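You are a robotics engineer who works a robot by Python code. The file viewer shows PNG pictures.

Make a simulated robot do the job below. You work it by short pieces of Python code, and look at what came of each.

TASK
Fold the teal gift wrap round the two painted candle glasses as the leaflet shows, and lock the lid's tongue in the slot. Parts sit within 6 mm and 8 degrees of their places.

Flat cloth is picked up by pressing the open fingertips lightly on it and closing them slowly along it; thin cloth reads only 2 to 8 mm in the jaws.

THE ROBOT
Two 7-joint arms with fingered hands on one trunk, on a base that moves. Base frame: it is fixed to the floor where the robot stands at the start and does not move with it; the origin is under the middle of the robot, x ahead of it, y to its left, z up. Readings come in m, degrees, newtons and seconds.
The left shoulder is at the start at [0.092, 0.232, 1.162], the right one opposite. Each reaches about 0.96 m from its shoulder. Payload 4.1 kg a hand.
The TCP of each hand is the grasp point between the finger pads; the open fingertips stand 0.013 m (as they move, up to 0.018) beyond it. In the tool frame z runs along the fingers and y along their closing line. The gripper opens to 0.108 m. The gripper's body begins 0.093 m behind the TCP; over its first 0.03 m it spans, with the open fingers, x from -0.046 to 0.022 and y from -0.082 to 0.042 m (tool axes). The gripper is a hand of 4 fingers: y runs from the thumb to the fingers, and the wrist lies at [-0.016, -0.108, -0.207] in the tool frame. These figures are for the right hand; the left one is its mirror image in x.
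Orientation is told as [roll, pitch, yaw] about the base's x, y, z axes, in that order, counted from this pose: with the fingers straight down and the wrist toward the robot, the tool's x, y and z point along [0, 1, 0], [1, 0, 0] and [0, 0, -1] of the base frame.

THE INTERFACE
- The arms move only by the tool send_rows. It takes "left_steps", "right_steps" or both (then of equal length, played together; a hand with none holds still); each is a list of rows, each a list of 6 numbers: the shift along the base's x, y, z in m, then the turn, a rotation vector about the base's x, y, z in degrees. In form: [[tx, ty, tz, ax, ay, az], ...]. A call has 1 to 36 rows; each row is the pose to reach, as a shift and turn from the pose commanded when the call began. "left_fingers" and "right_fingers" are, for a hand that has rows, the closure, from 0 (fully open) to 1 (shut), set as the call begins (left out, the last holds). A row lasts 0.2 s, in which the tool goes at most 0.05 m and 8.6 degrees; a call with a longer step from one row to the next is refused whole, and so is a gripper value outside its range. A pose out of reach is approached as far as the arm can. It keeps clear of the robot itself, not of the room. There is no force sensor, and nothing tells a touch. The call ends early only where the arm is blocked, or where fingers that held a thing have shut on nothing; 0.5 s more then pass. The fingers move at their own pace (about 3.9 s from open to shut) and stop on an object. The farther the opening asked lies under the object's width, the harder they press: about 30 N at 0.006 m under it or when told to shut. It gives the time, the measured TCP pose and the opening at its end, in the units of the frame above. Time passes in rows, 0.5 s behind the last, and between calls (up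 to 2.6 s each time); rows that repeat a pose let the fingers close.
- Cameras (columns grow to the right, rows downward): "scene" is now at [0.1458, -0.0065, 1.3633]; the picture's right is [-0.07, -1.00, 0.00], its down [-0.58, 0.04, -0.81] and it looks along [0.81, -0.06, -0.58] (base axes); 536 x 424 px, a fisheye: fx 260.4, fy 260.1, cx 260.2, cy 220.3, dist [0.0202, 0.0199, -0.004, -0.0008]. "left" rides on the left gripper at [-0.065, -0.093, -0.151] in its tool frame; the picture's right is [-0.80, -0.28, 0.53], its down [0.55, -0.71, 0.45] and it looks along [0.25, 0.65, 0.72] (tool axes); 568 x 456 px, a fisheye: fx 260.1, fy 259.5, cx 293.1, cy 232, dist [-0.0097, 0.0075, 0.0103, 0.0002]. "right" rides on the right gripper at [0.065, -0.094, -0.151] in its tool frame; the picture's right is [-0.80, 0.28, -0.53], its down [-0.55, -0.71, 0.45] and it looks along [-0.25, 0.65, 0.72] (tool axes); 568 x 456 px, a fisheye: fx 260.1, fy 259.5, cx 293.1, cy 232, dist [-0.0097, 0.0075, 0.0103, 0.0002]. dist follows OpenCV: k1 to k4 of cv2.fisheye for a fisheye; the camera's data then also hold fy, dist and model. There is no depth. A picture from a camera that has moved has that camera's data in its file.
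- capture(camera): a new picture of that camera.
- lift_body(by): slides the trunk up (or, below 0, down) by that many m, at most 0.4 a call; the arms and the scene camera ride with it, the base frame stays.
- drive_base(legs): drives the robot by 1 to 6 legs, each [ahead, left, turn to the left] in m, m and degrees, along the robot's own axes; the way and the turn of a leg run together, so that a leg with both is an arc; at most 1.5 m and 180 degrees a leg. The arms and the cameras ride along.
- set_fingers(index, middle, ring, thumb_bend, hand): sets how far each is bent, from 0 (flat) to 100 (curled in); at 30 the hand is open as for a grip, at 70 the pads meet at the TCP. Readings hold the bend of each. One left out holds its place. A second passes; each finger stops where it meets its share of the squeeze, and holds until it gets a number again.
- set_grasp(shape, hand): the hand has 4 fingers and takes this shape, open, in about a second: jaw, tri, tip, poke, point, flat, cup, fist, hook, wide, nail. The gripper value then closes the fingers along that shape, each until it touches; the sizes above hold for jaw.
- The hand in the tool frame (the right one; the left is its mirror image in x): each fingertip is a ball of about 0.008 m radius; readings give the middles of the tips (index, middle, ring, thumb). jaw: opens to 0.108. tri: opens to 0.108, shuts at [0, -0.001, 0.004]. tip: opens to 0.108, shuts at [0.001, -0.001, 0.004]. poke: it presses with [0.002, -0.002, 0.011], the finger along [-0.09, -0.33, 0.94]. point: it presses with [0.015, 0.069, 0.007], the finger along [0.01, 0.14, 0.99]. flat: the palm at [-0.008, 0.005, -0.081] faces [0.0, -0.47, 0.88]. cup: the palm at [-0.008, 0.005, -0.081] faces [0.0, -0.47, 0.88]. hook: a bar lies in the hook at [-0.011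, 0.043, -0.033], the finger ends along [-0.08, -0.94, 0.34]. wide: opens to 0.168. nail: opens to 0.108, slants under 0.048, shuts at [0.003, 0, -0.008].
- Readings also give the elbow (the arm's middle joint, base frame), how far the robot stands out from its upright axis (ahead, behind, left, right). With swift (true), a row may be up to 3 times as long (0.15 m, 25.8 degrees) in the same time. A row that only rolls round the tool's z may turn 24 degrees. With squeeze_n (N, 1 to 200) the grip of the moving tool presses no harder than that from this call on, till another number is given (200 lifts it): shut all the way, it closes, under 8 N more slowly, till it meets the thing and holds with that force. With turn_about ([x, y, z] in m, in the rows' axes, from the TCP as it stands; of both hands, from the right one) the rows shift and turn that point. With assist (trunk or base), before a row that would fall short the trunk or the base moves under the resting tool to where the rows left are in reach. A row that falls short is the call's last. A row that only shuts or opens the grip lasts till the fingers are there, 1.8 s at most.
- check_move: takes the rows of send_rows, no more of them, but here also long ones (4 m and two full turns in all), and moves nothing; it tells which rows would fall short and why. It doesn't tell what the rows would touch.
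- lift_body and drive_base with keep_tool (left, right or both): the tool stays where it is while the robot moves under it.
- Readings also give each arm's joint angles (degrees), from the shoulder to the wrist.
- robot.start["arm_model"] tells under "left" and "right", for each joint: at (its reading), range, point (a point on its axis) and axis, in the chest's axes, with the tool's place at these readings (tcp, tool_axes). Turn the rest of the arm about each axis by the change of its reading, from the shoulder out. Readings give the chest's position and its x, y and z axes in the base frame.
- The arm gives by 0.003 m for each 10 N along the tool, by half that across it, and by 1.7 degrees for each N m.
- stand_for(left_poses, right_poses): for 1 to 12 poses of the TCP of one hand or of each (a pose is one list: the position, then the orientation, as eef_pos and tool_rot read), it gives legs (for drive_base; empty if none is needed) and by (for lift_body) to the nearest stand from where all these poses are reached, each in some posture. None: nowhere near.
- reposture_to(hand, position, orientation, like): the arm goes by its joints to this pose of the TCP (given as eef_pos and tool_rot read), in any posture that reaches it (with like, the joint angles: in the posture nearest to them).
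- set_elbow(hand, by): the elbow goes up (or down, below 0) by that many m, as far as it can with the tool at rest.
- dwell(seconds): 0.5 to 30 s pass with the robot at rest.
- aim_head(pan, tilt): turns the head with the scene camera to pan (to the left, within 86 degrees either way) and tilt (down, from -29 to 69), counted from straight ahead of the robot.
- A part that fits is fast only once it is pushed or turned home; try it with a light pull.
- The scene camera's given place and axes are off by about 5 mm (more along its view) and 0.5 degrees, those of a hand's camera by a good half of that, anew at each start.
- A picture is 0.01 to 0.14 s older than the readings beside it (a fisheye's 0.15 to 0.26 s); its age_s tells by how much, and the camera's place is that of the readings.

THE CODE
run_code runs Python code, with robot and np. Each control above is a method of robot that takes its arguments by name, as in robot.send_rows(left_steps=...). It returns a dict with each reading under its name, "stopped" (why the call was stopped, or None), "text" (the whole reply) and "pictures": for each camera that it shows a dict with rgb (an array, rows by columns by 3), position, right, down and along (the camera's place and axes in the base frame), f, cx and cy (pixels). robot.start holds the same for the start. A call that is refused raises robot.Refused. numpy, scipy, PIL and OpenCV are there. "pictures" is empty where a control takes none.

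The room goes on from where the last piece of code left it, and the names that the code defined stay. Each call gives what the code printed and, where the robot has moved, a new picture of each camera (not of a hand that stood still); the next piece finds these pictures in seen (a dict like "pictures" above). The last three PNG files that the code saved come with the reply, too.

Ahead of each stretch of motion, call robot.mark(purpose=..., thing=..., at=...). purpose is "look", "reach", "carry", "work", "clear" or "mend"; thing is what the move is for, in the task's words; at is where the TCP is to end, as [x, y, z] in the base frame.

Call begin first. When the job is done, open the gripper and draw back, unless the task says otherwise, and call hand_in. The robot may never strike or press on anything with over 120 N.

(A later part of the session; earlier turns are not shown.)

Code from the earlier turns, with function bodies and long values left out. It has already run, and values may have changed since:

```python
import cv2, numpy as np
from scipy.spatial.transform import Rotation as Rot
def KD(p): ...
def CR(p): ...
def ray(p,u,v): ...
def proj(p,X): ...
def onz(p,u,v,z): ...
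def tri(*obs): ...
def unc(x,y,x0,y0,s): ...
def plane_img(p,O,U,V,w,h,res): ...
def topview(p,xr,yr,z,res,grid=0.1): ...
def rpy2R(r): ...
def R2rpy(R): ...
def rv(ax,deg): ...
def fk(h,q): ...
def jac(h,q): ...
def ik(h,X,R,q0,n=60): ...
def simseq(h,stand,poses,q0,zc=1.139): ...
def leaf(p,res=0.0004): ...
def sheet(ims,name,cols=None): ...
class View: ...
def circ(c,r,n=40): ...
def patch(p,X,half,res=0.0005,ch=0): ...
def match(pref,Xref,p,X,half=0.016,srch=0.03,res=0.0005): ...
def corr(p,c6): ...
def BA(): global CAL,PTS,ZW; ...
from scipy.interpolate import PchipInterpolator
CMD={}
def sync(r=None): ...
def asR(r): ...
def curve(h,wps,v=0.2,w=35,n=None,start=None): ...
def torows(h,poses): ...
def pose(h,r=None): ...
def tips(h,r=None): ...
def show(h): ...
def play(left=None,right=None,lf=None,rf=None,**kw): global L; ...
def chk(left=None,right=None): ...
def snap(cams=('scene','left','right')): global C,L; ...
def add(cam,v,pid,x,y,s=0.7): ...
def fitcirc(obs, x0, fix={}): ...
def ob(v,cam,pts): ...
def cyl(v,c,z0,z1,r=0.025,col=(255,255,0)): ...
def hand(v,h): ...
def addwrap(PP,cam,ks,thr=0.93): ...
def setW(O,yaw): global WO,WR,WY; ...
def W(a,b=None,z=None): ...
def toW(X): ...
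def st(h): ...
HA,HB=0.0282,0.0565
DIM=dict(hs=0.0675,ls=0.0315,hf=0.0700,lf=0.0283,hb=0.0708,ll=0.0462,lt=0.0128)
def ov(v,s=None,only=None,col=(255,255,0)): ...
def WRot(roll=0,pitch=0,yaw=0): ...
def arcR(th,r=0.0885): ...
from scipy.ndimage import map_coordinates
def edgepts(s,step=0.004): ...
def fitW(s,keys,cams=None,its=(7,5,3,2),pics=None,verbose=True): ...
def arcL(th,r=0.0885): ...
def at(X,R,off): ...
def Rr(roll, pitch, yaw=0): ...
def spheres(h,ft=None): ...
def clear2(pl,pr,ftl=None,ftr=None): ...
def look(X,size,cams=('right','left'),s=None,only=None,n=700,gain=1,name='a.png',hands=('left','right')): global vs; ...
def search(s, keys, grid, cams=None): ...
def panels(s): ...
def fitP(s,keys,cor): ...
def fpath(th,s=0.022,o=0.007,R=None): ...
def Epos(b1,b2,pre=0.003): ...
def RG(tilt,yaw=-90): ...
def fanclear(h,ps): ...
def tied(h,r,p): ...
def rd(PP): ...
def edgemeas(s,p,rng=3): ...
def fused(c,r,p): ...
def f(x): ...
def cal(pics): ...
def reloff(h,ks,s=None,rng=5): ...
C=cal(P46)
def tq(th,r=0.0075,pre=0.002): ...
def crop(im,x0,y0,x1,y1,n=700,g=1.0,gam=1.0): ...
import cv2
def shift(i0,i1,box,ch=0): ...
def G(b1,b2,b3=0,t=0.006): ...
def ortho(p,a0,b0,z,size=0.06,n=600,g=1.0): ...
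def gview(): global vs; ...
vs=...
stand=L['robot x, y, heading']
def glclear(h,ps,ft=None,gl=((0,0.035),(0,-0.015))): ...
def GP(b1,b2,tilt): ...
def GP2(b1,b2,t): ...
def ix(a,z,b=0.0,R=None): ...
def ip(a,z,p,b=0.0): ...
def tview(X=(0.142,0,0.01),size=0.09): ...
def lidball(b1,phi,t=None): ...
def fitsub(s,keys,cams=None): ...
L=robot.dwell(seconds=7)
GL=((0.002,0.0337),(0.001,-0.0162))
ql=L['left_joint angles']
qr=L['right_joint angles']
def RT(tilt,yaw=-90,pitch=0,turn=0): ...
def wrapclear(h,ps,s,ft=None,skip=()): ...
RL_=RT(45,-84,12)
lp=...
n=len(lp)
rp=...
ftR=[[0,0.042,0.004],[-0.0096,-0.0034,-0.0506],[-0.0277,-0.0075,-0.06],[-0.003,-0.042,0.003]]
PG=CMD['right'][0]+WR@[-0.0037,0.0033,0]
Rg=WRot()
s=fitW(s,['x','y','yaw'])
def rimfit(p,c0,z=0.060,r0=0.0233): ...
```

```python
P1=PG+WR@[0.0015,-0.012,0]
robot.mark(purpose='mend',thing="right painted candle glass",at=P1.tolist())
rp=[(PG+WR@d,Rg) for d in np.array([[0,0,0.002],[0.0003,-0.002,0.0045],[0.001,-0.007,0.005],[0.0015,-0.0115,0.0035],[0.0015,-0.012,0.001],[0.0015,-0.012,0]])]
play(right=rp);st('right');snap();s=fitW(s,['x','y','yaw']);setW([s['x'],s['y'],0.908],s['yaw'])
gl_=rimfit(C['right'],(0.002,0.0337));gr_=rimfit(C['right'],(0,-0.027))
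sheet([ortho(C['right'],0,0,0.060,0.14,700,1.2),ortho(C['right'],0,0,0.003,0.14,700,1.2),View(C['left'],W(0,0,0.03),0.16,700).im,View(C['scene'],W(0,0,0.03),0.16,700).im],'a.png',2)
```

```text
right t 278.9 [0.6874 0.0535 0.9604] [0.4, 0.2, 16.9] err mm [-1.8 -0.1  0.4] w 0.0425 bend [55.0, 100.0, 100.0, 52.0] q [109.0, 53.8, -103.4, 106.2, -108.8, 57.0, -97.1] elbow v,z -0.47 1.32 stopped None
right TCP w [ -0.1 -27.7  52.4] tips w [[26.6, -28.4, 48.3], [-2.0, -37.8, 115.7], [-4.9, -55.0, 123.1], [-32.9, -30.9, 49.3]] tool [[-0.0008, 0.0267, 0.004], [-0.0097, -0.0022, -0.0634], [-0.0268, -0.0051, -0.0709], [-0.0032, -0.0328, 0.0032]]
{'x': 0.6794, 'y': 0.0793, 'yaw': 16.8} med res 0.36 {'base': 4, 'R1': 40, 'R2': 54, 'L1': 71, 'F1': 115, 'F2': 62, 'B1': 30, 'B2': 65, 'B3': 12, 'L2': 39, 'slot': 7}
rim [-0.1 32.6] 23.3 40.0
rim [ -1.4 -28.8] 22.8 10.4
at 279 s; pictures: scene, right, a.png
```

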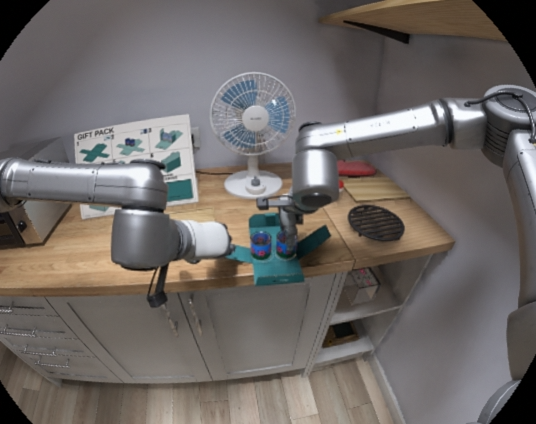

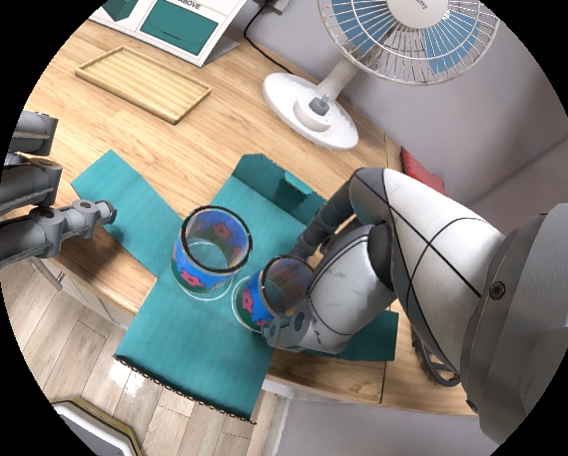

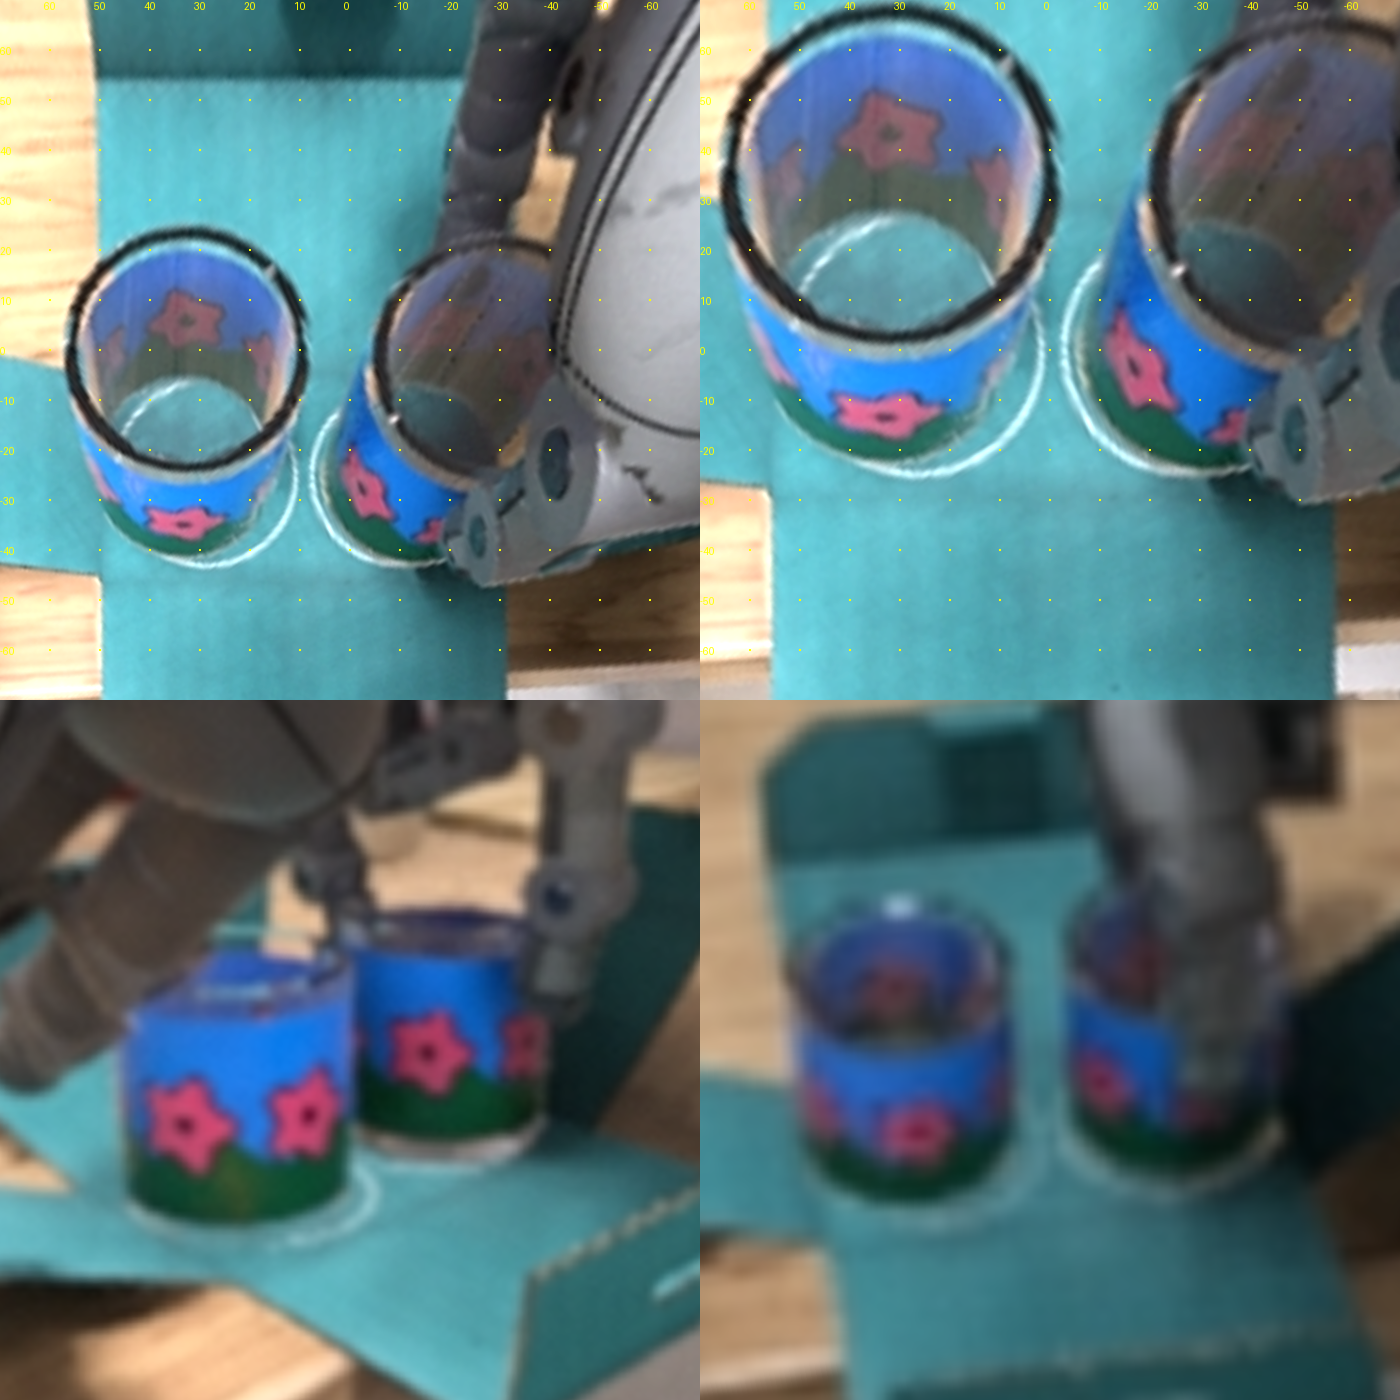

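```python
P1b=P1+WR@[0.0005,0.0005,-0.0005]
PG2=P1+WR@[0.001,0.0625,0]
robot.mark(purpose='mend',thing="left painted candle glass",at=PG2.tolist())
play(right=[(P1b,Rg)]*2,rf=0.34);print(L['right_width'])
if L['right_width']<0.066: play(right=[(P1b,Rg)],rf=0.34)
st('right')
if L['right_width']>0.064:
    play(right=curve('right',[(PG2,Rg)],v=0.08))
    st('right');snap();s=fitW(s,['x','y','yaw']);setW([s['x'],s['y'],0.908],s['yaw'])
    p=tied('right',L,C['right']['raw']);gl_=rimfit(p,(0.0,0.033))
    sheet([ortho(p,0,0,0.060,0.14,700,1.2),View(C['scene'],W(0,0,0.03),0.16,700).im],'a.png',2)
```

```text
right t 280.6 [0.6878 0.0553 0.9588] [0.4, 0.2, 16.9] err mm [-1.7  1.1 -0.7] w 0.0739 bend [43.0, 93.0, 95.0, 42.0] q [108.9, 53.7, -103.4, 106.3, -109.0, 57.0, -96.9] elbow v,z -0.47 1.32 stopped None
0.0739
right TCP w [  1.1 -25.4  50.8] tips w [[43.8, -24.8, 46.6], [-3.0, -35.6, 101.3], [-7.2, -53.4, 110.3], [-42.2, -30.1, 47.8]] tool [[0.0005, 0.0427, 0.0041], [-0.0098, -0.0043, -0.0506], [-0.0275, -0.0086, -0.0597], [-0.0046, -0.0433, 0.0031]]
right t 282.0 [0.6723 0.1133 0.9594] [0.3, 0.2, 16.9] err mm [ 0.2 -0.4 -0.6] w 0.0739 bend [43.0, 93.0, 95.0, 42.0] q [110.3, 44.9, -102.0, 102.0, -107.6, 59.5, -93.0] elbow v,z -0.42 1.32 stopped None
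right TCP w [ 3.  34.6 51.4] tips w [[45.7, 35.2, 47.2], [-1.1, 24.5, 102.0], [-5.3, 6.7, 111.0], [-40.3, 29.9, 48.4]] tool [[0.0005, 0.0427, 0.0041], [-0.0098, -0.0043, -0.0506], [-0.0275, -0.0086, -0.0597], [-0.0046, -0.0433, 0.0031]]
{'x': 0.6799, 'y': 0.0797, 'yaw': 16.8} med res 0.44 {'base': 4, 'R1': 67, 'R2': 56, 'L1': 71, 'F1': 101, 'F2': 46, 'B1': 42, 'B2': 40, 'L2': 29, 'B3': 2}
rim [-0.4 34. ] 22.8 8.2
at 282 s; pictures: scene, right, a.png
```

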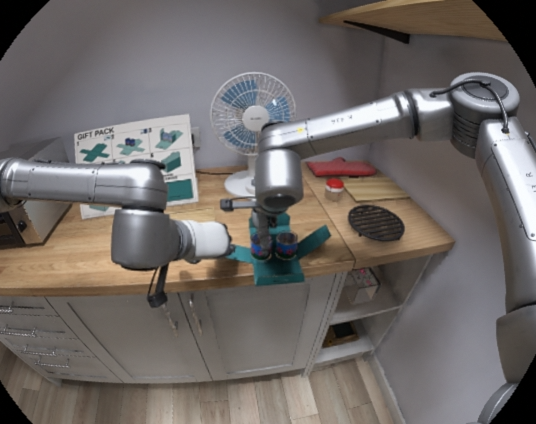

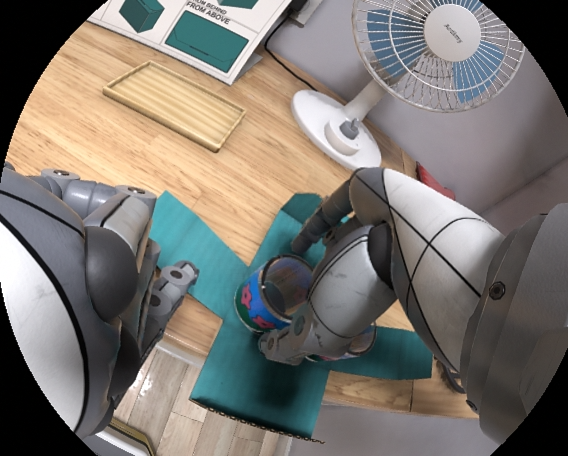

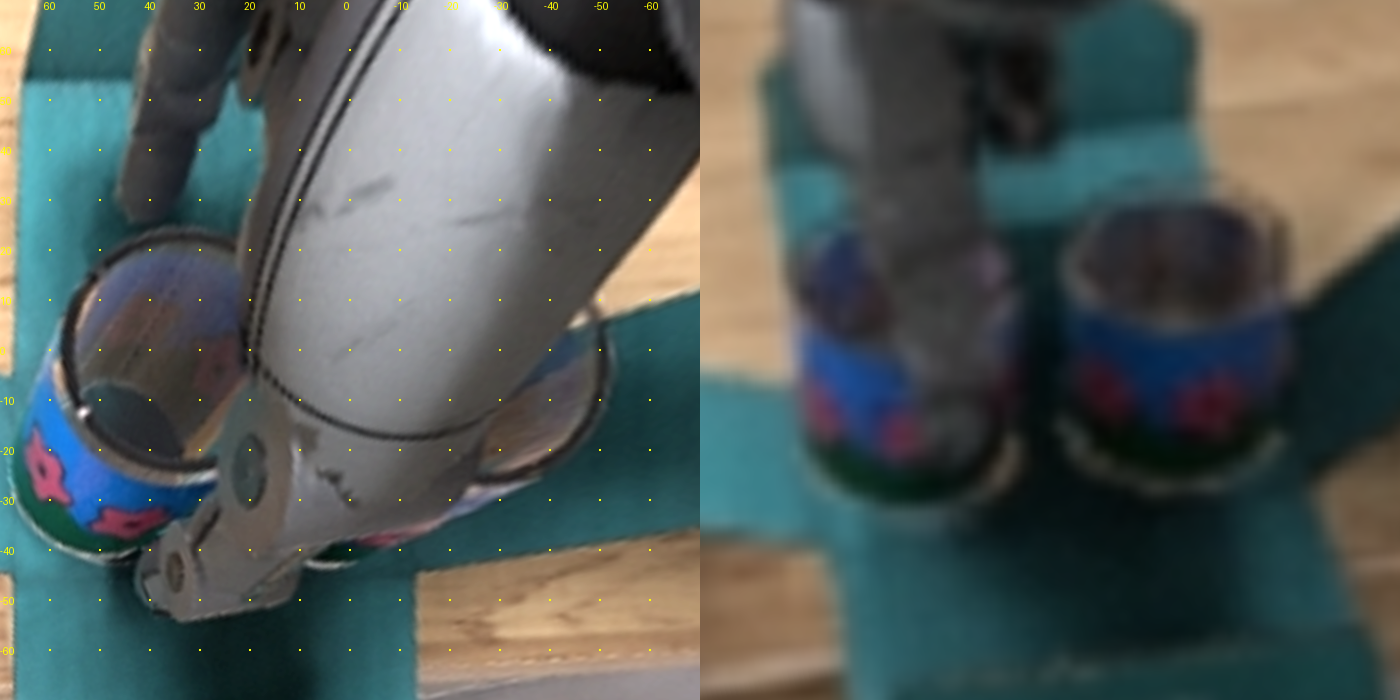

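```python
play(right=[(PG2,Rg)],rf=0.68);st('right')
if L['right_width']>0.05: play(right=[(PG2,Rg)],rf=0.68);st('right')
ty=np.array(L['right_fingertips']);off=(ty[0,1]+ty[3,1])/2;dA=-(toW(PG2)[0]+off)-0.001;print(off,dA)
if 0.04<L['right_width']<0.05:
    dA=float(np.clip(dA,-0.004,0.004))
    rp=[(PG2+WR@d,Rg) for d in np.array([[0,0,0.002],[0.2*dA,-0.0015,0.0042],[0.8*dA,-0.0055,0.004],[dA,-0.0065,0.0015],[dA,-0.0065,-0.0003]])]
    robot.mark(purpose='mend',thing="left painted candle glass",at=rp[-1][0].tolist())
    play(right=rp);st('right');snap();s=fitW(s,['x','y','yaw']);setW([s['x'],s['y'],0.908],s['yaw'])
    gl_=rimfit(C['right'],(0.0,0.027))
    sheet([ortho(C['right'],0,0,0.060,0.14,700,1.2),ortho(C['right'],0,0,0.003,0.14,700,1.2),View(C['left'],W(0,0,0.03),0.16,700).im,View(C['scene'],W(0,0,0.03),0.16,700).im],'a.png',2)
```

```text
right t 283.5 [0.6725 0.1133 0.9591] [0.3, 0.2, 16.9] err mm [ 0.4 -0.4 -0.9] w 0.0446 bend [56.0, 96.0, 98.0, 52.0] q [110.3, 44.9, -102.0, 102.0, -107.6, 59.4, -92.9] elbow v,z -0.42 1.32 stopped None
right TCP w [ 2.6 34.3 51.1] tips w [[29.2, 34.4, 46.7], [-1.2, 24.8, 108.0], [-3.7, 6.9, 115.2], [-31.5, 30.7, 47.6]] tool [[0.0, 0.0267, 0.0043], [-0.0092, -0.004, -0.0569], [-0.0271, -0.0065, -0.0642], [-0.0035, -0.0341, 0.0036]]
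-0.0036999999999999984 0.0003905267227826952
right t 285.0 [0.6734 0.107  0.9592] [0.4, 0.1, 16.9] err mm [-1.  -0.6 -0.5] w 0.043 bend [55.0, 100.0, 100.0, 53.0] q [110.1, 45.8, -102.1, 102.4, -107.8, 59.2, -93.3] elbow v,z -0.42 1.32 stopped None
right TCP w [ 1.6 28.  51.2] tips w [[28.3, 28.1, 46.9], [-0.8, 19.1, 113.6], [-2.0, 0.8, 122.2], [-32.5, 24.5, 47.6]] tool [[0.0, 0.0267, 0.0043], [-0.0085, -0.0025, -0.0625], [-0.0267, -0.0038, -0.0712], [-0.0035, -0.0341, 0.0036]]
{'x': 0.6788, 'y': 0.079, 'yaw': 16.8} med res 0.31 {'base': 7, 'R1': 69, 'R2': 59, 'L1': 72, 'F1': 106, 'F2': 50, 'B1': 50, 'B2': 44, 'L2': 33, 'slot': 1, 'B3': 1}
rim [-0. 28.] 22.8 7.6
at 285 s; pictures: scene, right, a.png
```

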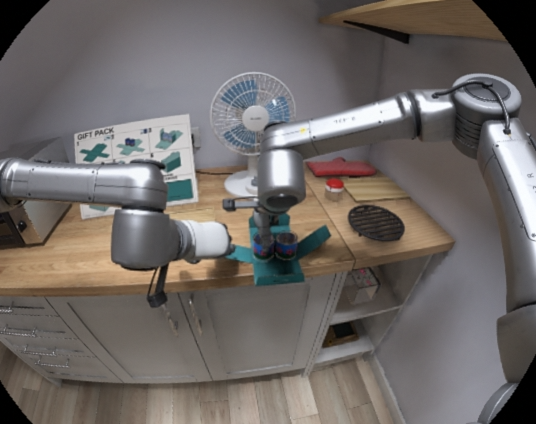

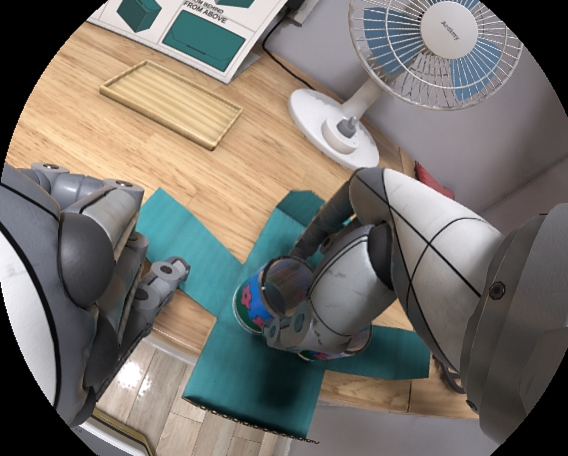

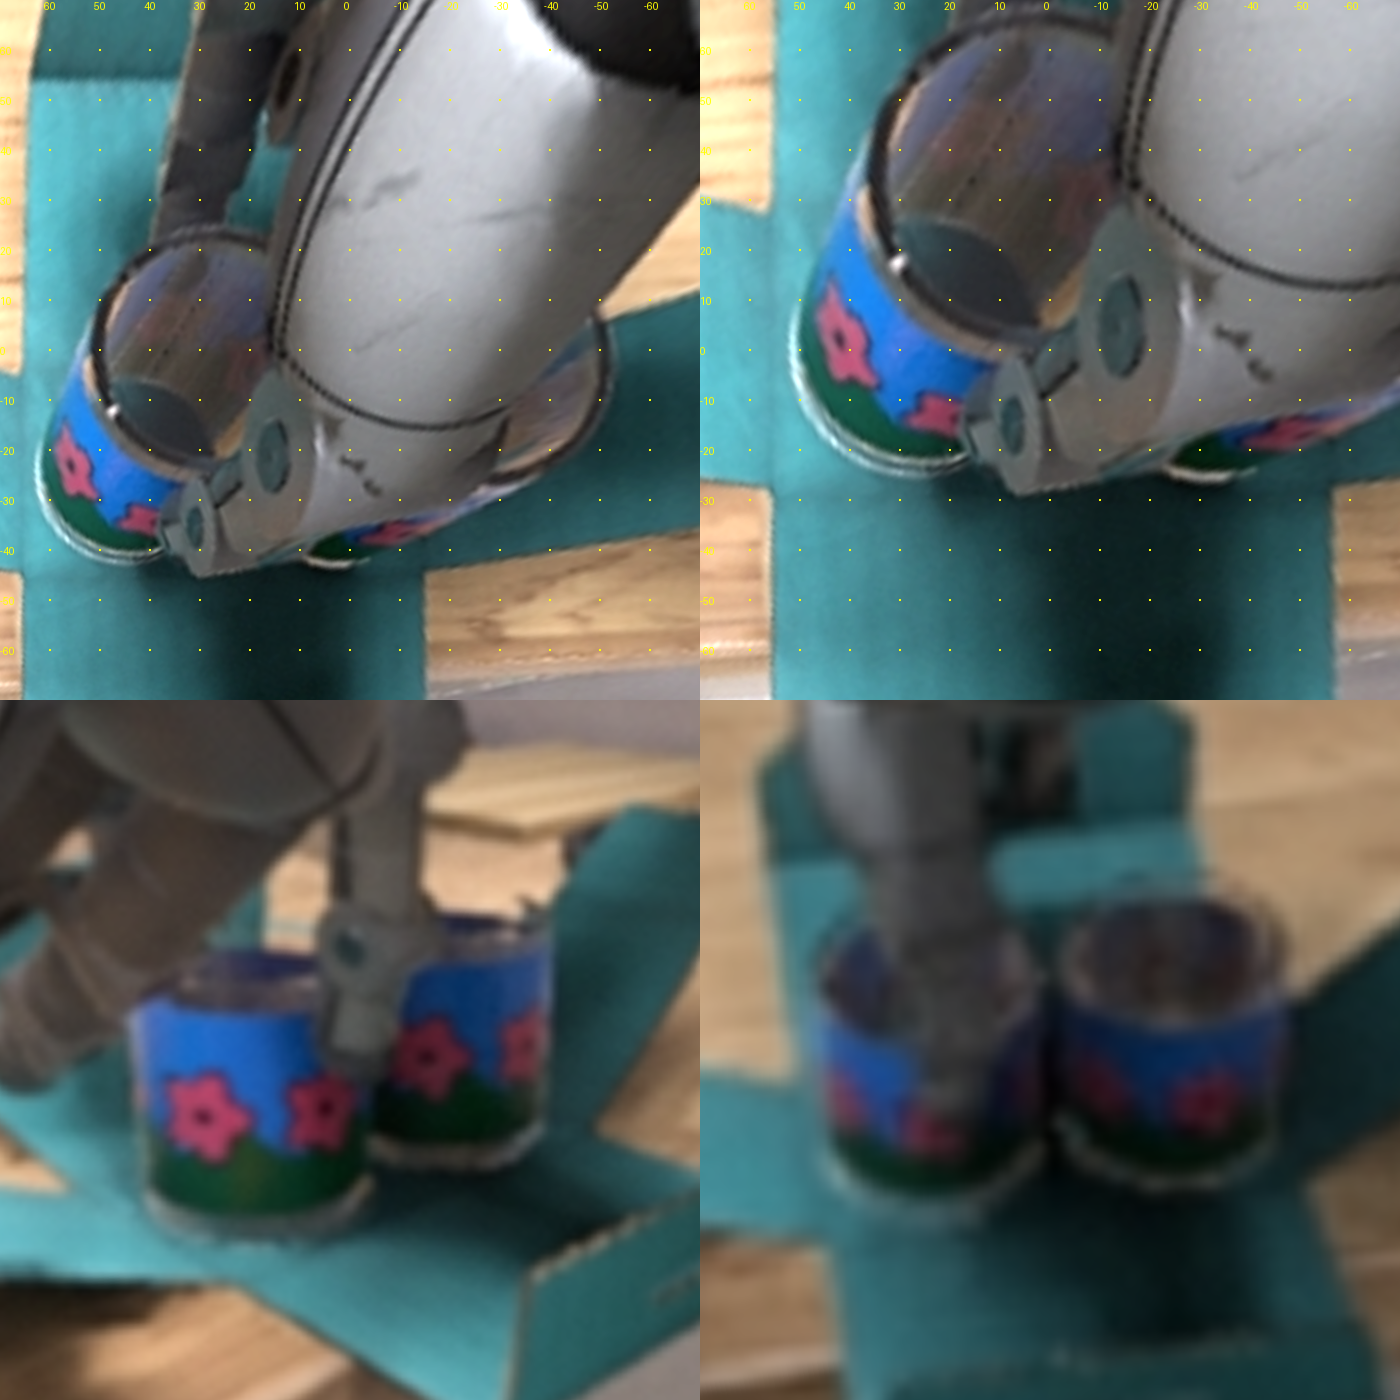

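```python
s=fitW(s,['x','y','yaw','L1','L2','R1','R2']);setW([s['x'],s['y'],0.908],s['yaw']);WS=dict(s)
def dv(t): return np.array([np.cos(np.radians(t)),np.sin(np.radians(t))])
def sideball(w,ph,t=None):
    h=np.array([HB,0.003])+DIM['hs']*dv(w)
    return h+DIM['ls']*dv(ph)+0.001*dv(ph-90)+[0.004,-0.0045] if t is None else h+t*dv(ph)+0.0085*dv(ph-90)
thL=np.array([0.0015,-0.0253,0.0035]);ixR=np.array([0,0.0425,0.004]);thR=np.array([-0.0046,-0.0433,0.0031])
ftL=[[0,0.025,0.004],[0.01,-0.0036,-0.051],[0.0268,-0.0071,-0.06],thL.tolist()];ftR=[ixR.tolist(),[-0.0096,-0.0034,-0.0506],[-0.0277,-0.0075,-0.06],thR.tolist()]
aL,aR=-0.011,0.014
def LP(bz,tilt=52,p=3,yaw=-84,a=None): return at([aL if a is None else a,bz[0],bz[1]],RT(tilt,yaw,p),thL)
def RP_(bz,tilt=-15,p=14,a=None): return at([aR if a is None else a,-bz[0],bz[1]],RT(tilt,-93,p),ixR)
lp0=curve('left',[LP((0.185,0.06),47,6),LP((0.164,0.0345),47)],v=0.1,w=35)
rp0=curve('right',[(W(0.002,0.02,0.085),WRot(0,2,-6)),(W(0.006,-0.05,0.115),WRot(0,8,-50)),RP_((0.146,0.085),-5),RP_((0.145,0.065),-5)],v=0.12,w=38)
n=len(rp0);lp0=curve('left',[LP((0.185,0.06),47,6),LP((0.164,0.0345),47)],n=n);print(n)
SEQ=[(60,72,0.0285),(74,95,0.026),(82,118,0.0235),(86,140,0.021),(88,160,0.018),(89,178,0.0155)]
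lw=[LP(sideball(24,22),47),LP(sideball(33,36),47),LP(sideball(46,53),48)]+[LP(sideball(*q),t) for q,t in zip(SEQ,(49,51,53,54,55,55))]
rw=[RP_(sideball(43,42),-5),RP_(sideball(47,49),-6),RP_(sideball(53,59),-8)]+[RP_(sideball(*q),t) for q,t in zip(SEQ,(-10,-12,-14,-15,-15,-15))]
wrapclear('left',lp0,s,ftL);wrapclear('right',rp0,s,ftR);glclear('right',rp0,ftR,((0,0.0273),(0,-0.0273)));clear2(lp0,rp0,None,ftR)
for l_,r_ in zip(lw,rw):clear2([l_],[r_],ftL,ftR)
clear2([lw[-1]],[RP_(sideball(*SEQ[-1]),-15,0)],ftL,ftR)
simseq('left',stand,lp0[::6]+lw,L['left_joint angles']);simseq('right',stand,rp0[::5]+rw+[RP_(sideball(*SEQ[-1]),-15,0)],L['right_joint angles'])
print(chk(lp0+lw,rp0+rw))
```

```text
{'x': 0.6788, 'y': 0.0791, 'yaw': 16.8, 'L1': 21.7, 'L2': -2.2, 'R1': 41.9, 'R2': 0.9} med res 0.29 {'base': 7, 'R1': 68, 'R2': 58, 'L1': 72, 'F1': 105, 'F2': 50, 'B1': 50, 'B2': 44, 'L2': 33, 'slot': 1, 'B3': 1}
15
left wrap clearance (0.0, 14, 'f0', 'L1')
right wrap clearance (0.0068, 14, 'f0', 'R2')
right glass clearance (0.007, 0, 'thumb')
hand-hand clearance (0.024, 0, 'mcp', 'cam')
hand-hand clearance (0.118, 0, 'f0', 'thumb')
hand-hand clearance (0.104, 0, 'f0', 'thumb')
hand-hand clearance (0.082, 0, 'f0', 'thumb')
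hand-hand clearance (0.06, 0, 'f0', 'thumb')
hand-hand clearance (0.025, 0, 'f0', 'thumb')
hand-hand clearance (0.015, 0, 'f0', 'thumb')
hand-hand clearance (0.023, 0, 'thumb', 'thumb')
hand-hand clearance (0.019, 0, 'thumb', 'thumb')
hand-hand clearance (0.019, 0, 'thumb', 'thumb')
hand-hand clearance (0.007, 0, 'thumb', 'thumb')
   [0.587 0.22  0.983] [ 45.   4. -60.] err 0.000 [  93.   61.  -82.  129. -132.   56. -166.] elbow uvz [0.49 0.39 1.25] wr [0.48 0.07 1.15]
   [0.617 0.228 0.974] [ 46.   1. -64.] err 0.000 [  95.   63.  -88.  125. -137.   44. -166.] elbow uvz [0.48 0.39 1.26] wr [0.51 0.09 1.13]
   [0.627 0.214 0.951] [ 47.  -2. -67.] err 0.000 [  90.   61.  -87.  123. -143.   41. -164.] elbow uvz [0.49 0.39 1.23] wr [0.52 0.09 1.1 ]
   [0.631 0.197 0.947] [ 47.  -2. -67.] err 0.000 [  90.   58.  -87.  123. -144.   42. -163.] elbow uvz [0.5  0.38 1.23] wr [0.52 0.07 1.1 ]
   [0.633 0.188 0.963] [ 47.  -2. -67.] err 0.000 [  92.   58.  -86.  122. -142.   43. -163.] elbow uvz [0.5  0.37 1.24] wr [0.51 0.06 1.11]
   [0.638 0.173 0.982] [ 48.  -2. -67.] err 0.000 [  94.   56.  -85.  122. -140.   45. -163.] elbow uvz [0.51 0.36 1.25] wr [0.51 0.05 1.13]
   [0.644 0.154 0.996] [ 49.  -3. -67.] err 0.000 [  96.   53.  -84.  121. -140.   47. -162.] elbow uvz [0.51 0.34 1.26] wr [0.51 0.03 1.14]
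   [0.651 0.129 1.005] [ 51.  -3. -67.] err 0.000 [  96.   49.  -83.  120. -142.   51. -161.] elbow uvz [0.52 0.31 1.26] wr [0.5  0.   1.14]
   [0.657 0.111 1.005] [ 53.  -3. -67.] err 0.000 [  96.   46.  -82.  120. -145.   54. -159.] elbow uvz [0.53 0.29 1.25] wr [ 0.49 -0.02  1.14]
   [0.66  0.1   1.001] [ 54.  -3. -67.] err 0.000 [  96.   44.  -82.  119. -147.   56. -159.] elbow uvz [0.54 0.28 1.24] wr [ 0.49 -0.03  1.13]
   [0.662 0.094 0.995] [ 55.  -3. -67.] err 0.000 [  95.   42.  -82.  119. -149.   57. -158.] elbow uvz [0.54 0.27 1.24] wr [ 0.49 -0.04  1.12]
   [0.662 0.092 0.99 ] [ 55.  -3. -67.] err 0.000 [  94.   42.  -82.  119. -150.   57. -158.] elbow uvz [0.54 0.27 1.23] wr [ 0.49 -0.04  1.12]
   [0.674 0.105 0.971] [-0.  1. 15.] err 0.000 [ 110.   46. -102.  102. -106.   60.  -94.] elbow uvz [ 0.45 -0.42  1.33] wr [ 0.56 -0.14  1.18]
   [0.691 0.052 1.02 ] [  0.   6. -19.] err 0.000 [ 114.   48. -103.   95.  -92.   78.  -77.] elbow uvz [ 0.43 -0.42  1.35] wr [ 0.59 -0.15  1.24]
   [0.714 0.005 1.02 ] [ -2.  12. -57.] err 0.000 [ 112.   48. -107.   83.  -80.   90.  -58.] elbow uvz [ 0.44 -0.42  1.34] wr [ 0.65 -0.19  1.25]
   [ 0.723 -0.006  0.987] [ -5.  14. -77.] err 0.000 [ 108.   46. -108.   76.  -73.   93.  -46.] elbow uvz [ 0.45 -0.42  1.31] wr [ 0.68 -0.2   1.21]
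   [0.721 0.    0.993] [ -6.  14. -78.] err 0.000 [ 108.   45. -108.   75.  -72.   94.  -47.] elbow uvz [ 0.45 -0.42  1.31] wr [ 0.69 -0.2   1.22]
   [0.719 0.01  1.001] [ -8.  13. -78.] err 0.000 [ 108.   43. -108.   72.  -70.   97.  -48.] elbow uvz [ 0.46 -0.41  1.31] wr [ 0.7  -0.19  1.23]
   [0.716 0.02  1.008] [-10.  13. -79.] err 0.000 [ 109.   41. -107.   69.  -69.   99.  -50.] elbow uvz [ 0.46 -0.39  1.31] wr [ 0.71 -0.18  1.23]
   [0.709 0.045 1.016] [-12.  13. -79.] err 0.000 [ 109.   37. -107.   65.  -67.  102.  -51.] elbow uvz [ 0.47 -0.37  1.31] wr [ 0.72 -0.15  1.24]
   [0.704 0.063 1.016] [-14.  13. -80.] err 0.000 [ 109.   34. -107.   61.  -65.  104.  -52.] elbow uvz [ 0.48 -0.35  1.3 ] wr [ 0.73 -0.14  1.24]
   [0.701 0.075 1.011] [-15.  13. -80.] err 0.000 [ 108.   32. -107.   59.  -64.  105.  -52.] elbow uvz [ 0.49 -0.34  1.29] wr [ 0.73 -0.12  1.23]
   [0.699 0.08  1.006] [-15.  13. -80.] err 0.000 [ 108.   31. -107.   59.  -64.  104.  -52.] elbow uvz [ 0.49 -0.33  1.29] wr [ 0.73 -0.12  1.23]
   [0.698 0.083 1.001] [-15.  13. -80.] err 0.000 [ 107.   31. -107.   58.  -64.  104.  -51.] elbow uvz [ 0.49 -0.33  1.29] wr [ 0.73 -0.12  1.22]
   [0.695 0.084 0.991] [-15.  -1. -76.] err 0.000 [ 109.   23. -112.   54.  -69.  110.  -53.] elbow uvz [ 0.5  -0.28  1.28] wr [ 0.73 -0.06  1.19]
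True
at 285 s; pictures: scene
```

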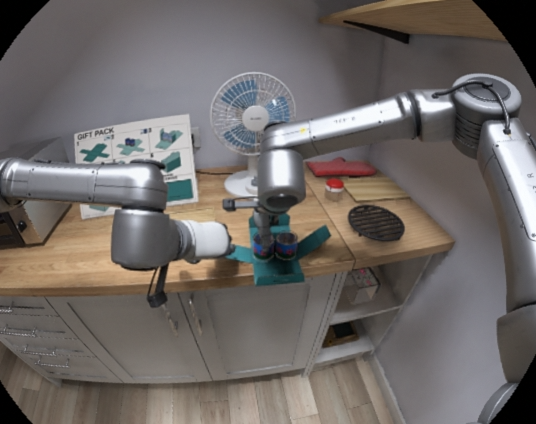

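```python
robot.mark(purpose='clear',thing="left painted candle glass",at=CMD['right'][0].tolist())
play(right=[CMD['right']],rf=0.36);st('right')
if L['right_width']>0.064:
    n=15;lp0=curve('left',[LP((0.190,0.062),47,5),LP((0.163,0.038),47,1)],n=n)
    robot.mark(purpose='reach',thing="end walls of the gift wrap",at=rp0[-1][0].tolist())
    play(lp0,rp0,lf=0.68,rf=0.36,squeeze_n=200);st('left');st('right');snap();s=fitW(s,['x','y','yaw','L1','L2','R1','R2'])
    def sview(size=0.3,z=0.04,fit=True):
        global vs
        vs=[View(C['scene'],W(0,0,z),size*1.1,700,gain=1.1),View(C['left'],W(0,0.02,z),size*0.8,700,gain=1.2),View(C['right'],W(0,-0.02,z),size*0.8,700,gain=1.2),View(C['left'],tips('left')[3],0.1,700,gain=1.2)]
        if fit:
            for v in vs[:3]:ov(v,s,None)
        sheet([v.im for v in vs],'a.png',2)
    sview()
```

```text
right t 286.7 [0.6733 0.107  0.9592] [0.4, 0.2, 16.9] err mm [-1.1 -0.6 -0.5] w 0.0714 bend [44.0, 93.0, 95.0, 43.0] q [110.1, 45.8, -102.1, 102.4, -107.8, 59.2, -93.3] elbow v,z -0.42 1.32 stopped None
right TCP w [ 2.8 28.3 51.2] tips w [[44.8, 28.2, 47.0], [-1.6, 18.9, 104.1], [-4.0, 1.1, 110.2], [-39.8, 23.4, 48.5]] tool [[-0.0002, 0.042, 0.0041], [-0.0091, -0.0046, -0.0529], [-0.0268, -0.007, -0.0592], [-0.0049, -0.0426, 0.0028]]
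left t 290.2 [0.6246 0.2054 0.9462] [46.7, -3.5, -67.0] err mm [-2.4 -1.8 -2.7] w 0.0347 bend [56.0, 93.0, 95.0, 56.0] q [90.0, 61.1, -87.1, 125.0, -145.9, 41.0, -161.1] elbow v,z 0.39 1.23 stopped None
right t 290.2 [ 0.7232 -0.0162  0.9871] [-5.0, 13.8, -77.6] err mm [-2.6  0.   0.2] w 0.0714 bend [44.0, 93.0, 95.0, 43.0] q [108.6, 47.2, -108.2, 77.8, -73.2, 92.9, -45.7] elbow v,z -0.44 1.31 stopped None
left TCP w [-15.3 136.6  38.2] tips w [[-8.5, 112.0, 36.1], [-46.0, 139.5, 80.2], [-41.4, 143.9, 99.1], [-14.4, 162.4, 36.3]] tool [[0.0002, 0.0251, 0.0055], [0.01, -0.0036, -0.051], [0.0274, -0.0063, -0.0604], [0.0023, -0.0256, 0.0029]]
right TCP w [  14.9 -104.    79.1] tips w [[11.2, -143.7, 65.1], [10.2, -112.5, 130.2], [-7.2, -110.2, 140.3], [13.0, -61.8, 87.0]] tool [[-0.0002, 0.042, 0.0041], [-0.0085, -0.0036, -0.0512], [-0.0268, -0.007, -0.0592], [-0.0049, -0.0426, 0.0028]]
{'x': 0.6775, 'y': 0.0802, 'yaw': 16.6, 'L1': 22.0, 'L2': -0.9, 'R1': 32.3, 'R2': 16.9} med res 0.49 {'base': 9, 'R1': 54, 'R2': 31, 'L1': 47, 'F1': 82, 'F2': 68, 'B1': 81, 'B2': 54, 'B3': 12, 'L2': 18}
at 290 s; pictures: scene, right, left, a.png
```

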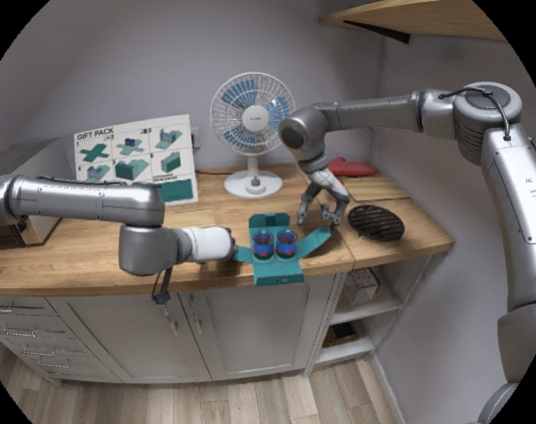

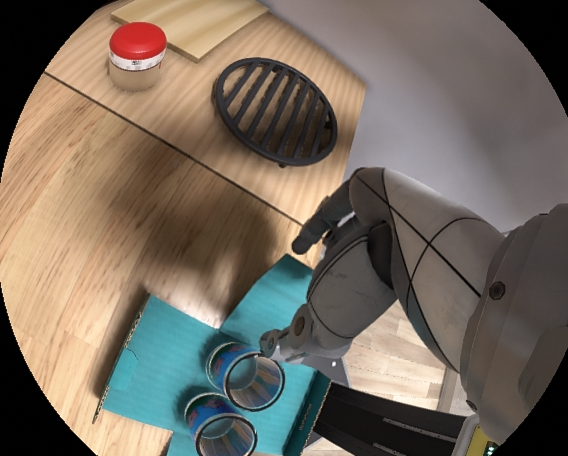

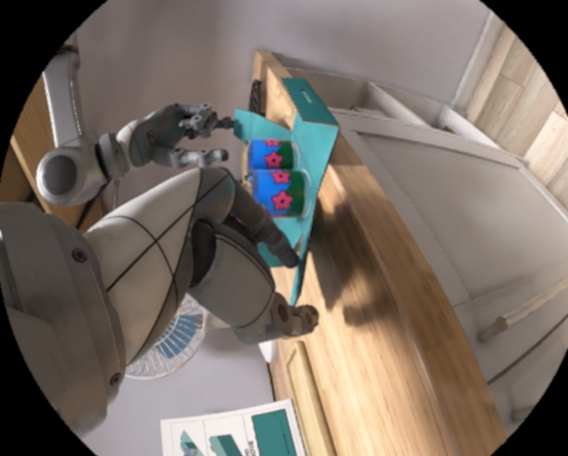

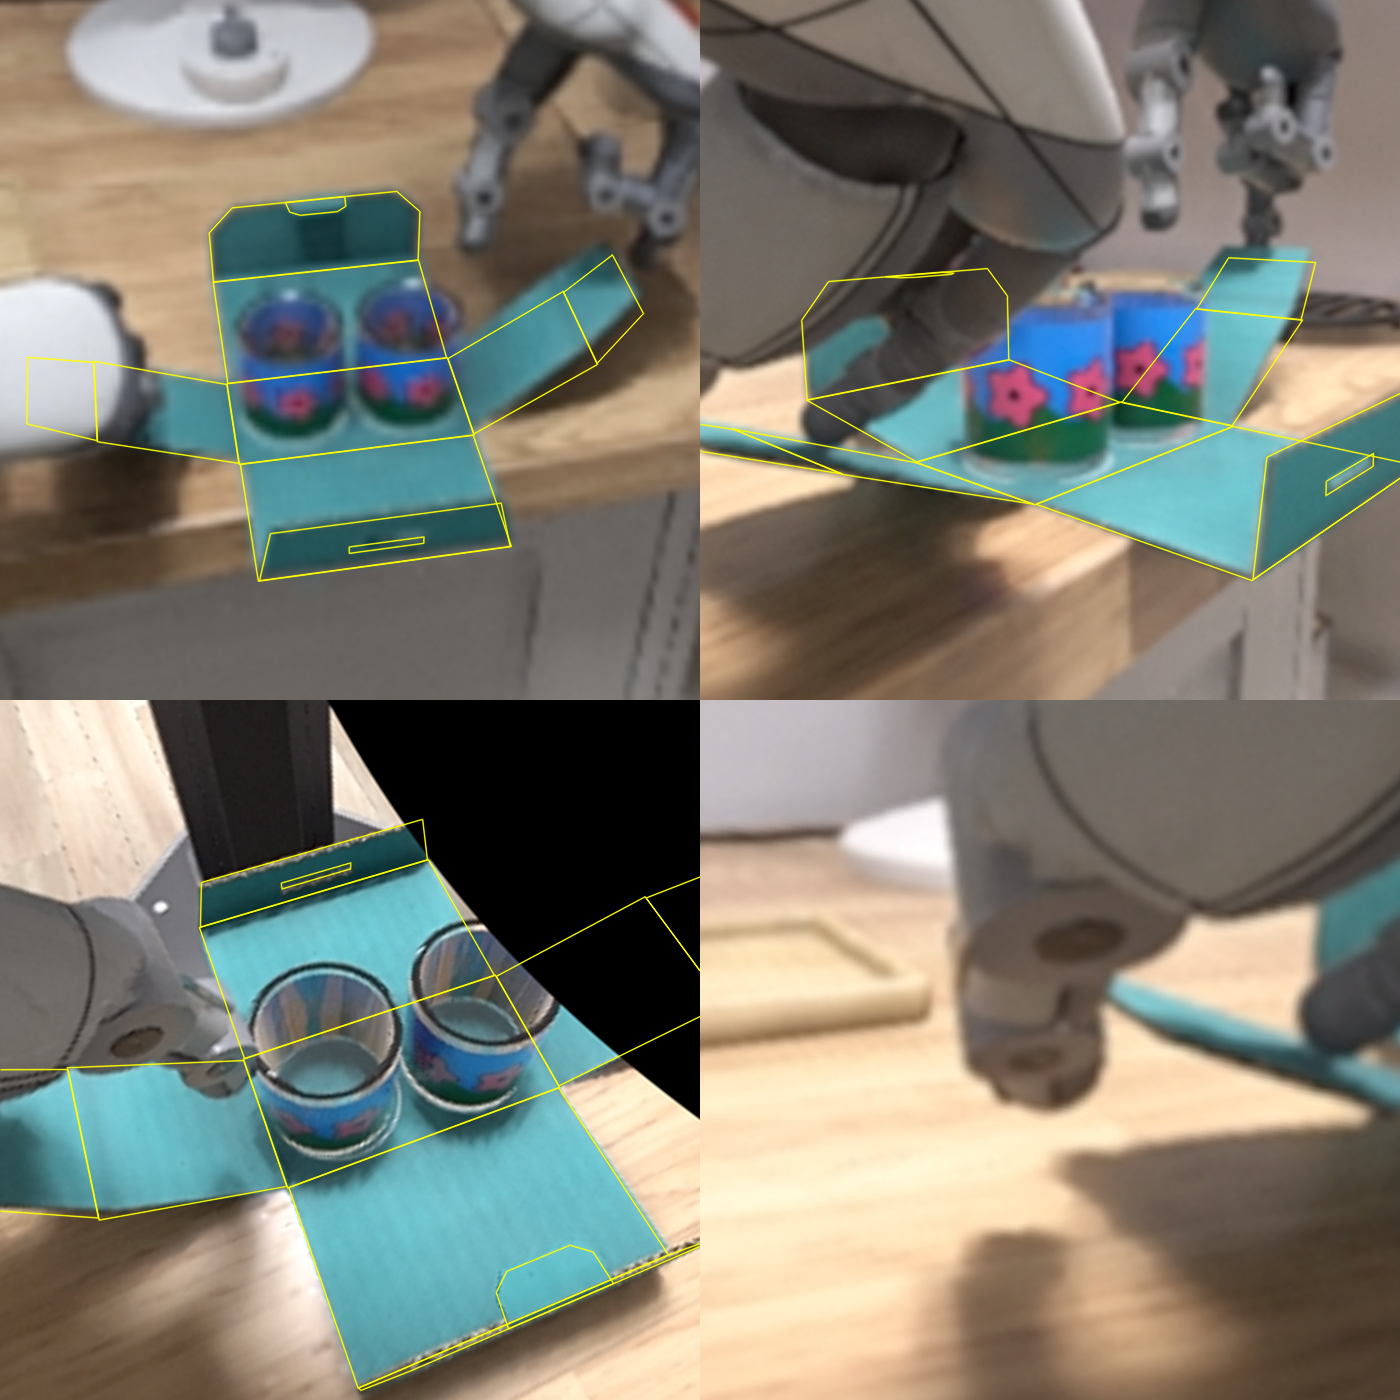

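```python
s=fitsub(dict(s,R1=42,R2=0),['x','y','yaw']);setW([s['x'],s['y'],0.908],s['yaw']);WS=dict(s)
rimfit(C['right'],(0,0.027));rimfit(C['right'],(0,-0.027))
aL,aR=-0.0095,0.0155
def mk():
    lw=[LP(sideball(23,21),47,1),LP(sideball(33,36),47,2),LP(sideball(46,53),48)]+[LP(sideball(*q),t) for q,t in zip(SEQ,(49,51,53,54,55,55))]
    rw=[RP_(sideball(43,42),-5),RP_(sideball(47,49),-6),RP_(sideball(53,59),-8)]+[RP_(sideball(*q),t) for q,t in zip(SEQ,(-10,-12,-13,-13,-13,-13))]
    return lw,rw
def interp(ws,ns):
    ps=np.array([w[0] for w in ws]);R0=ws[0][1];rs=np.array([Rot.from_matrix(w[1]@R0.T).as_rotvec() for w in ws]);t=np.r_[0,np.cumsum(ns)]
    Z=PchipInterpolator(t,np.c_[ps,rs])(np.arange(1,t[-1]+1));return [(z[:3],Rot.from_rotvec(z[3:]).as_matrix()@R0) for z in Z]
lw,rw=mk()
lp=interp([CMD['left'],LP((0.158,0.0335),47,1)]+lw[:5],[1,2,3,3,3,4]);rp=interp([CMD['right'],RP_((0.140,0.0645),-5)]+rw[:5],[1,2,3,3,3,4])
robot.mark(purpose='work',thing="end walls of the gift wrap",at=rw[-1][0].tolist())
if chk(lp,rp):
    play(lp,rp);st('left');st('right');snap();s=fitW(dict(s,L1=76,L2=18,R1=76,R2=18),['x','y','yaw','L1','L2','R1','R2']);sview()
```

```text
{'x': 0.6775, 'y': 0.0799, 'yaw': 16.8} med res 0.52 {'base': 9, 'R1': 52, 'R2': 41, 'L1': 47, 'F1': 83, 'F2': 69, 'B1': 82, 'B2': 54, 'B3': 12, 'L2': 19}
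rim [ 2.4 25.9] 23.3 25.7
rim [ -0.  -29.4] 23.3 36.1
left t 293.8 [0.6498 0.1299 1.0022] [50.7, -2.7, -66.1] err mm [-1.6 -0.4 -2.6] w 0.0348 bend [56.0, 93.0, 95.0, 56.0] q [97.5, 49.6, -83.4, 121.5, -142.0, 52.6, -159.1] elbow v,z 0.31 1.26 stopped None
right t 293.8 [0.7087 0.0458 1.0149] [-12.3, 13.3, -79.3] err mm [-0.3 -0.6 -1. ] w 0.0713 bend [44.0, 93.0, 95.0, 43.0] q [109.3, 37.4, -106.0, 65.2, -66.9, 102.4, -49.9] elbow v,z -0.38 1.31 stopped None
left TCP w [-12.1  55.9  94.2] tips w [[-4.6, 31.4, 92.1], [-45.7, 57.2, 134.0], [-42.4, 61.3, 153.3], [-11.6, 81.8, 92.9]] tool [[0.0002, 0.0251, 0.0055], [0.01, -0.0036, -0.051], [0.0274, -0.0063, -0.0604], [0.0023, -0.0256, 0.0029]]
right TCP w [ 20.  -41.6 106.9] tips w [[14.7, -81.2, 93.4], [21.7, -50.2, 158.2], [5.7, -47.9, 170.4], [19.1, 0.6, 115.1]] tool [[-0.0002, 0.042, 0.0041], [-0.0085, -0.0036, -0.0512], [-0.0268, -0.007, -0.0592], [-0.0049, -0.0426, 0.0028]]
{'x': 0.6785, 'y': 0.0796, 'yaw': 17.1, 'L1': 77.9, 'L2': 5.3, 'R1': 79.6, 'R2': -2.9} med res 0.43 {'base': 30, 'R1': 71, 'R2': 37, 'L1': 54, 'F1': 69, 'F2': 37, 'B1': 65, 'B2': 76, 'L2': 21, 'B3': 6, 'slot': 1}
at 294 s; pictures: scene, right, left, a.png
```

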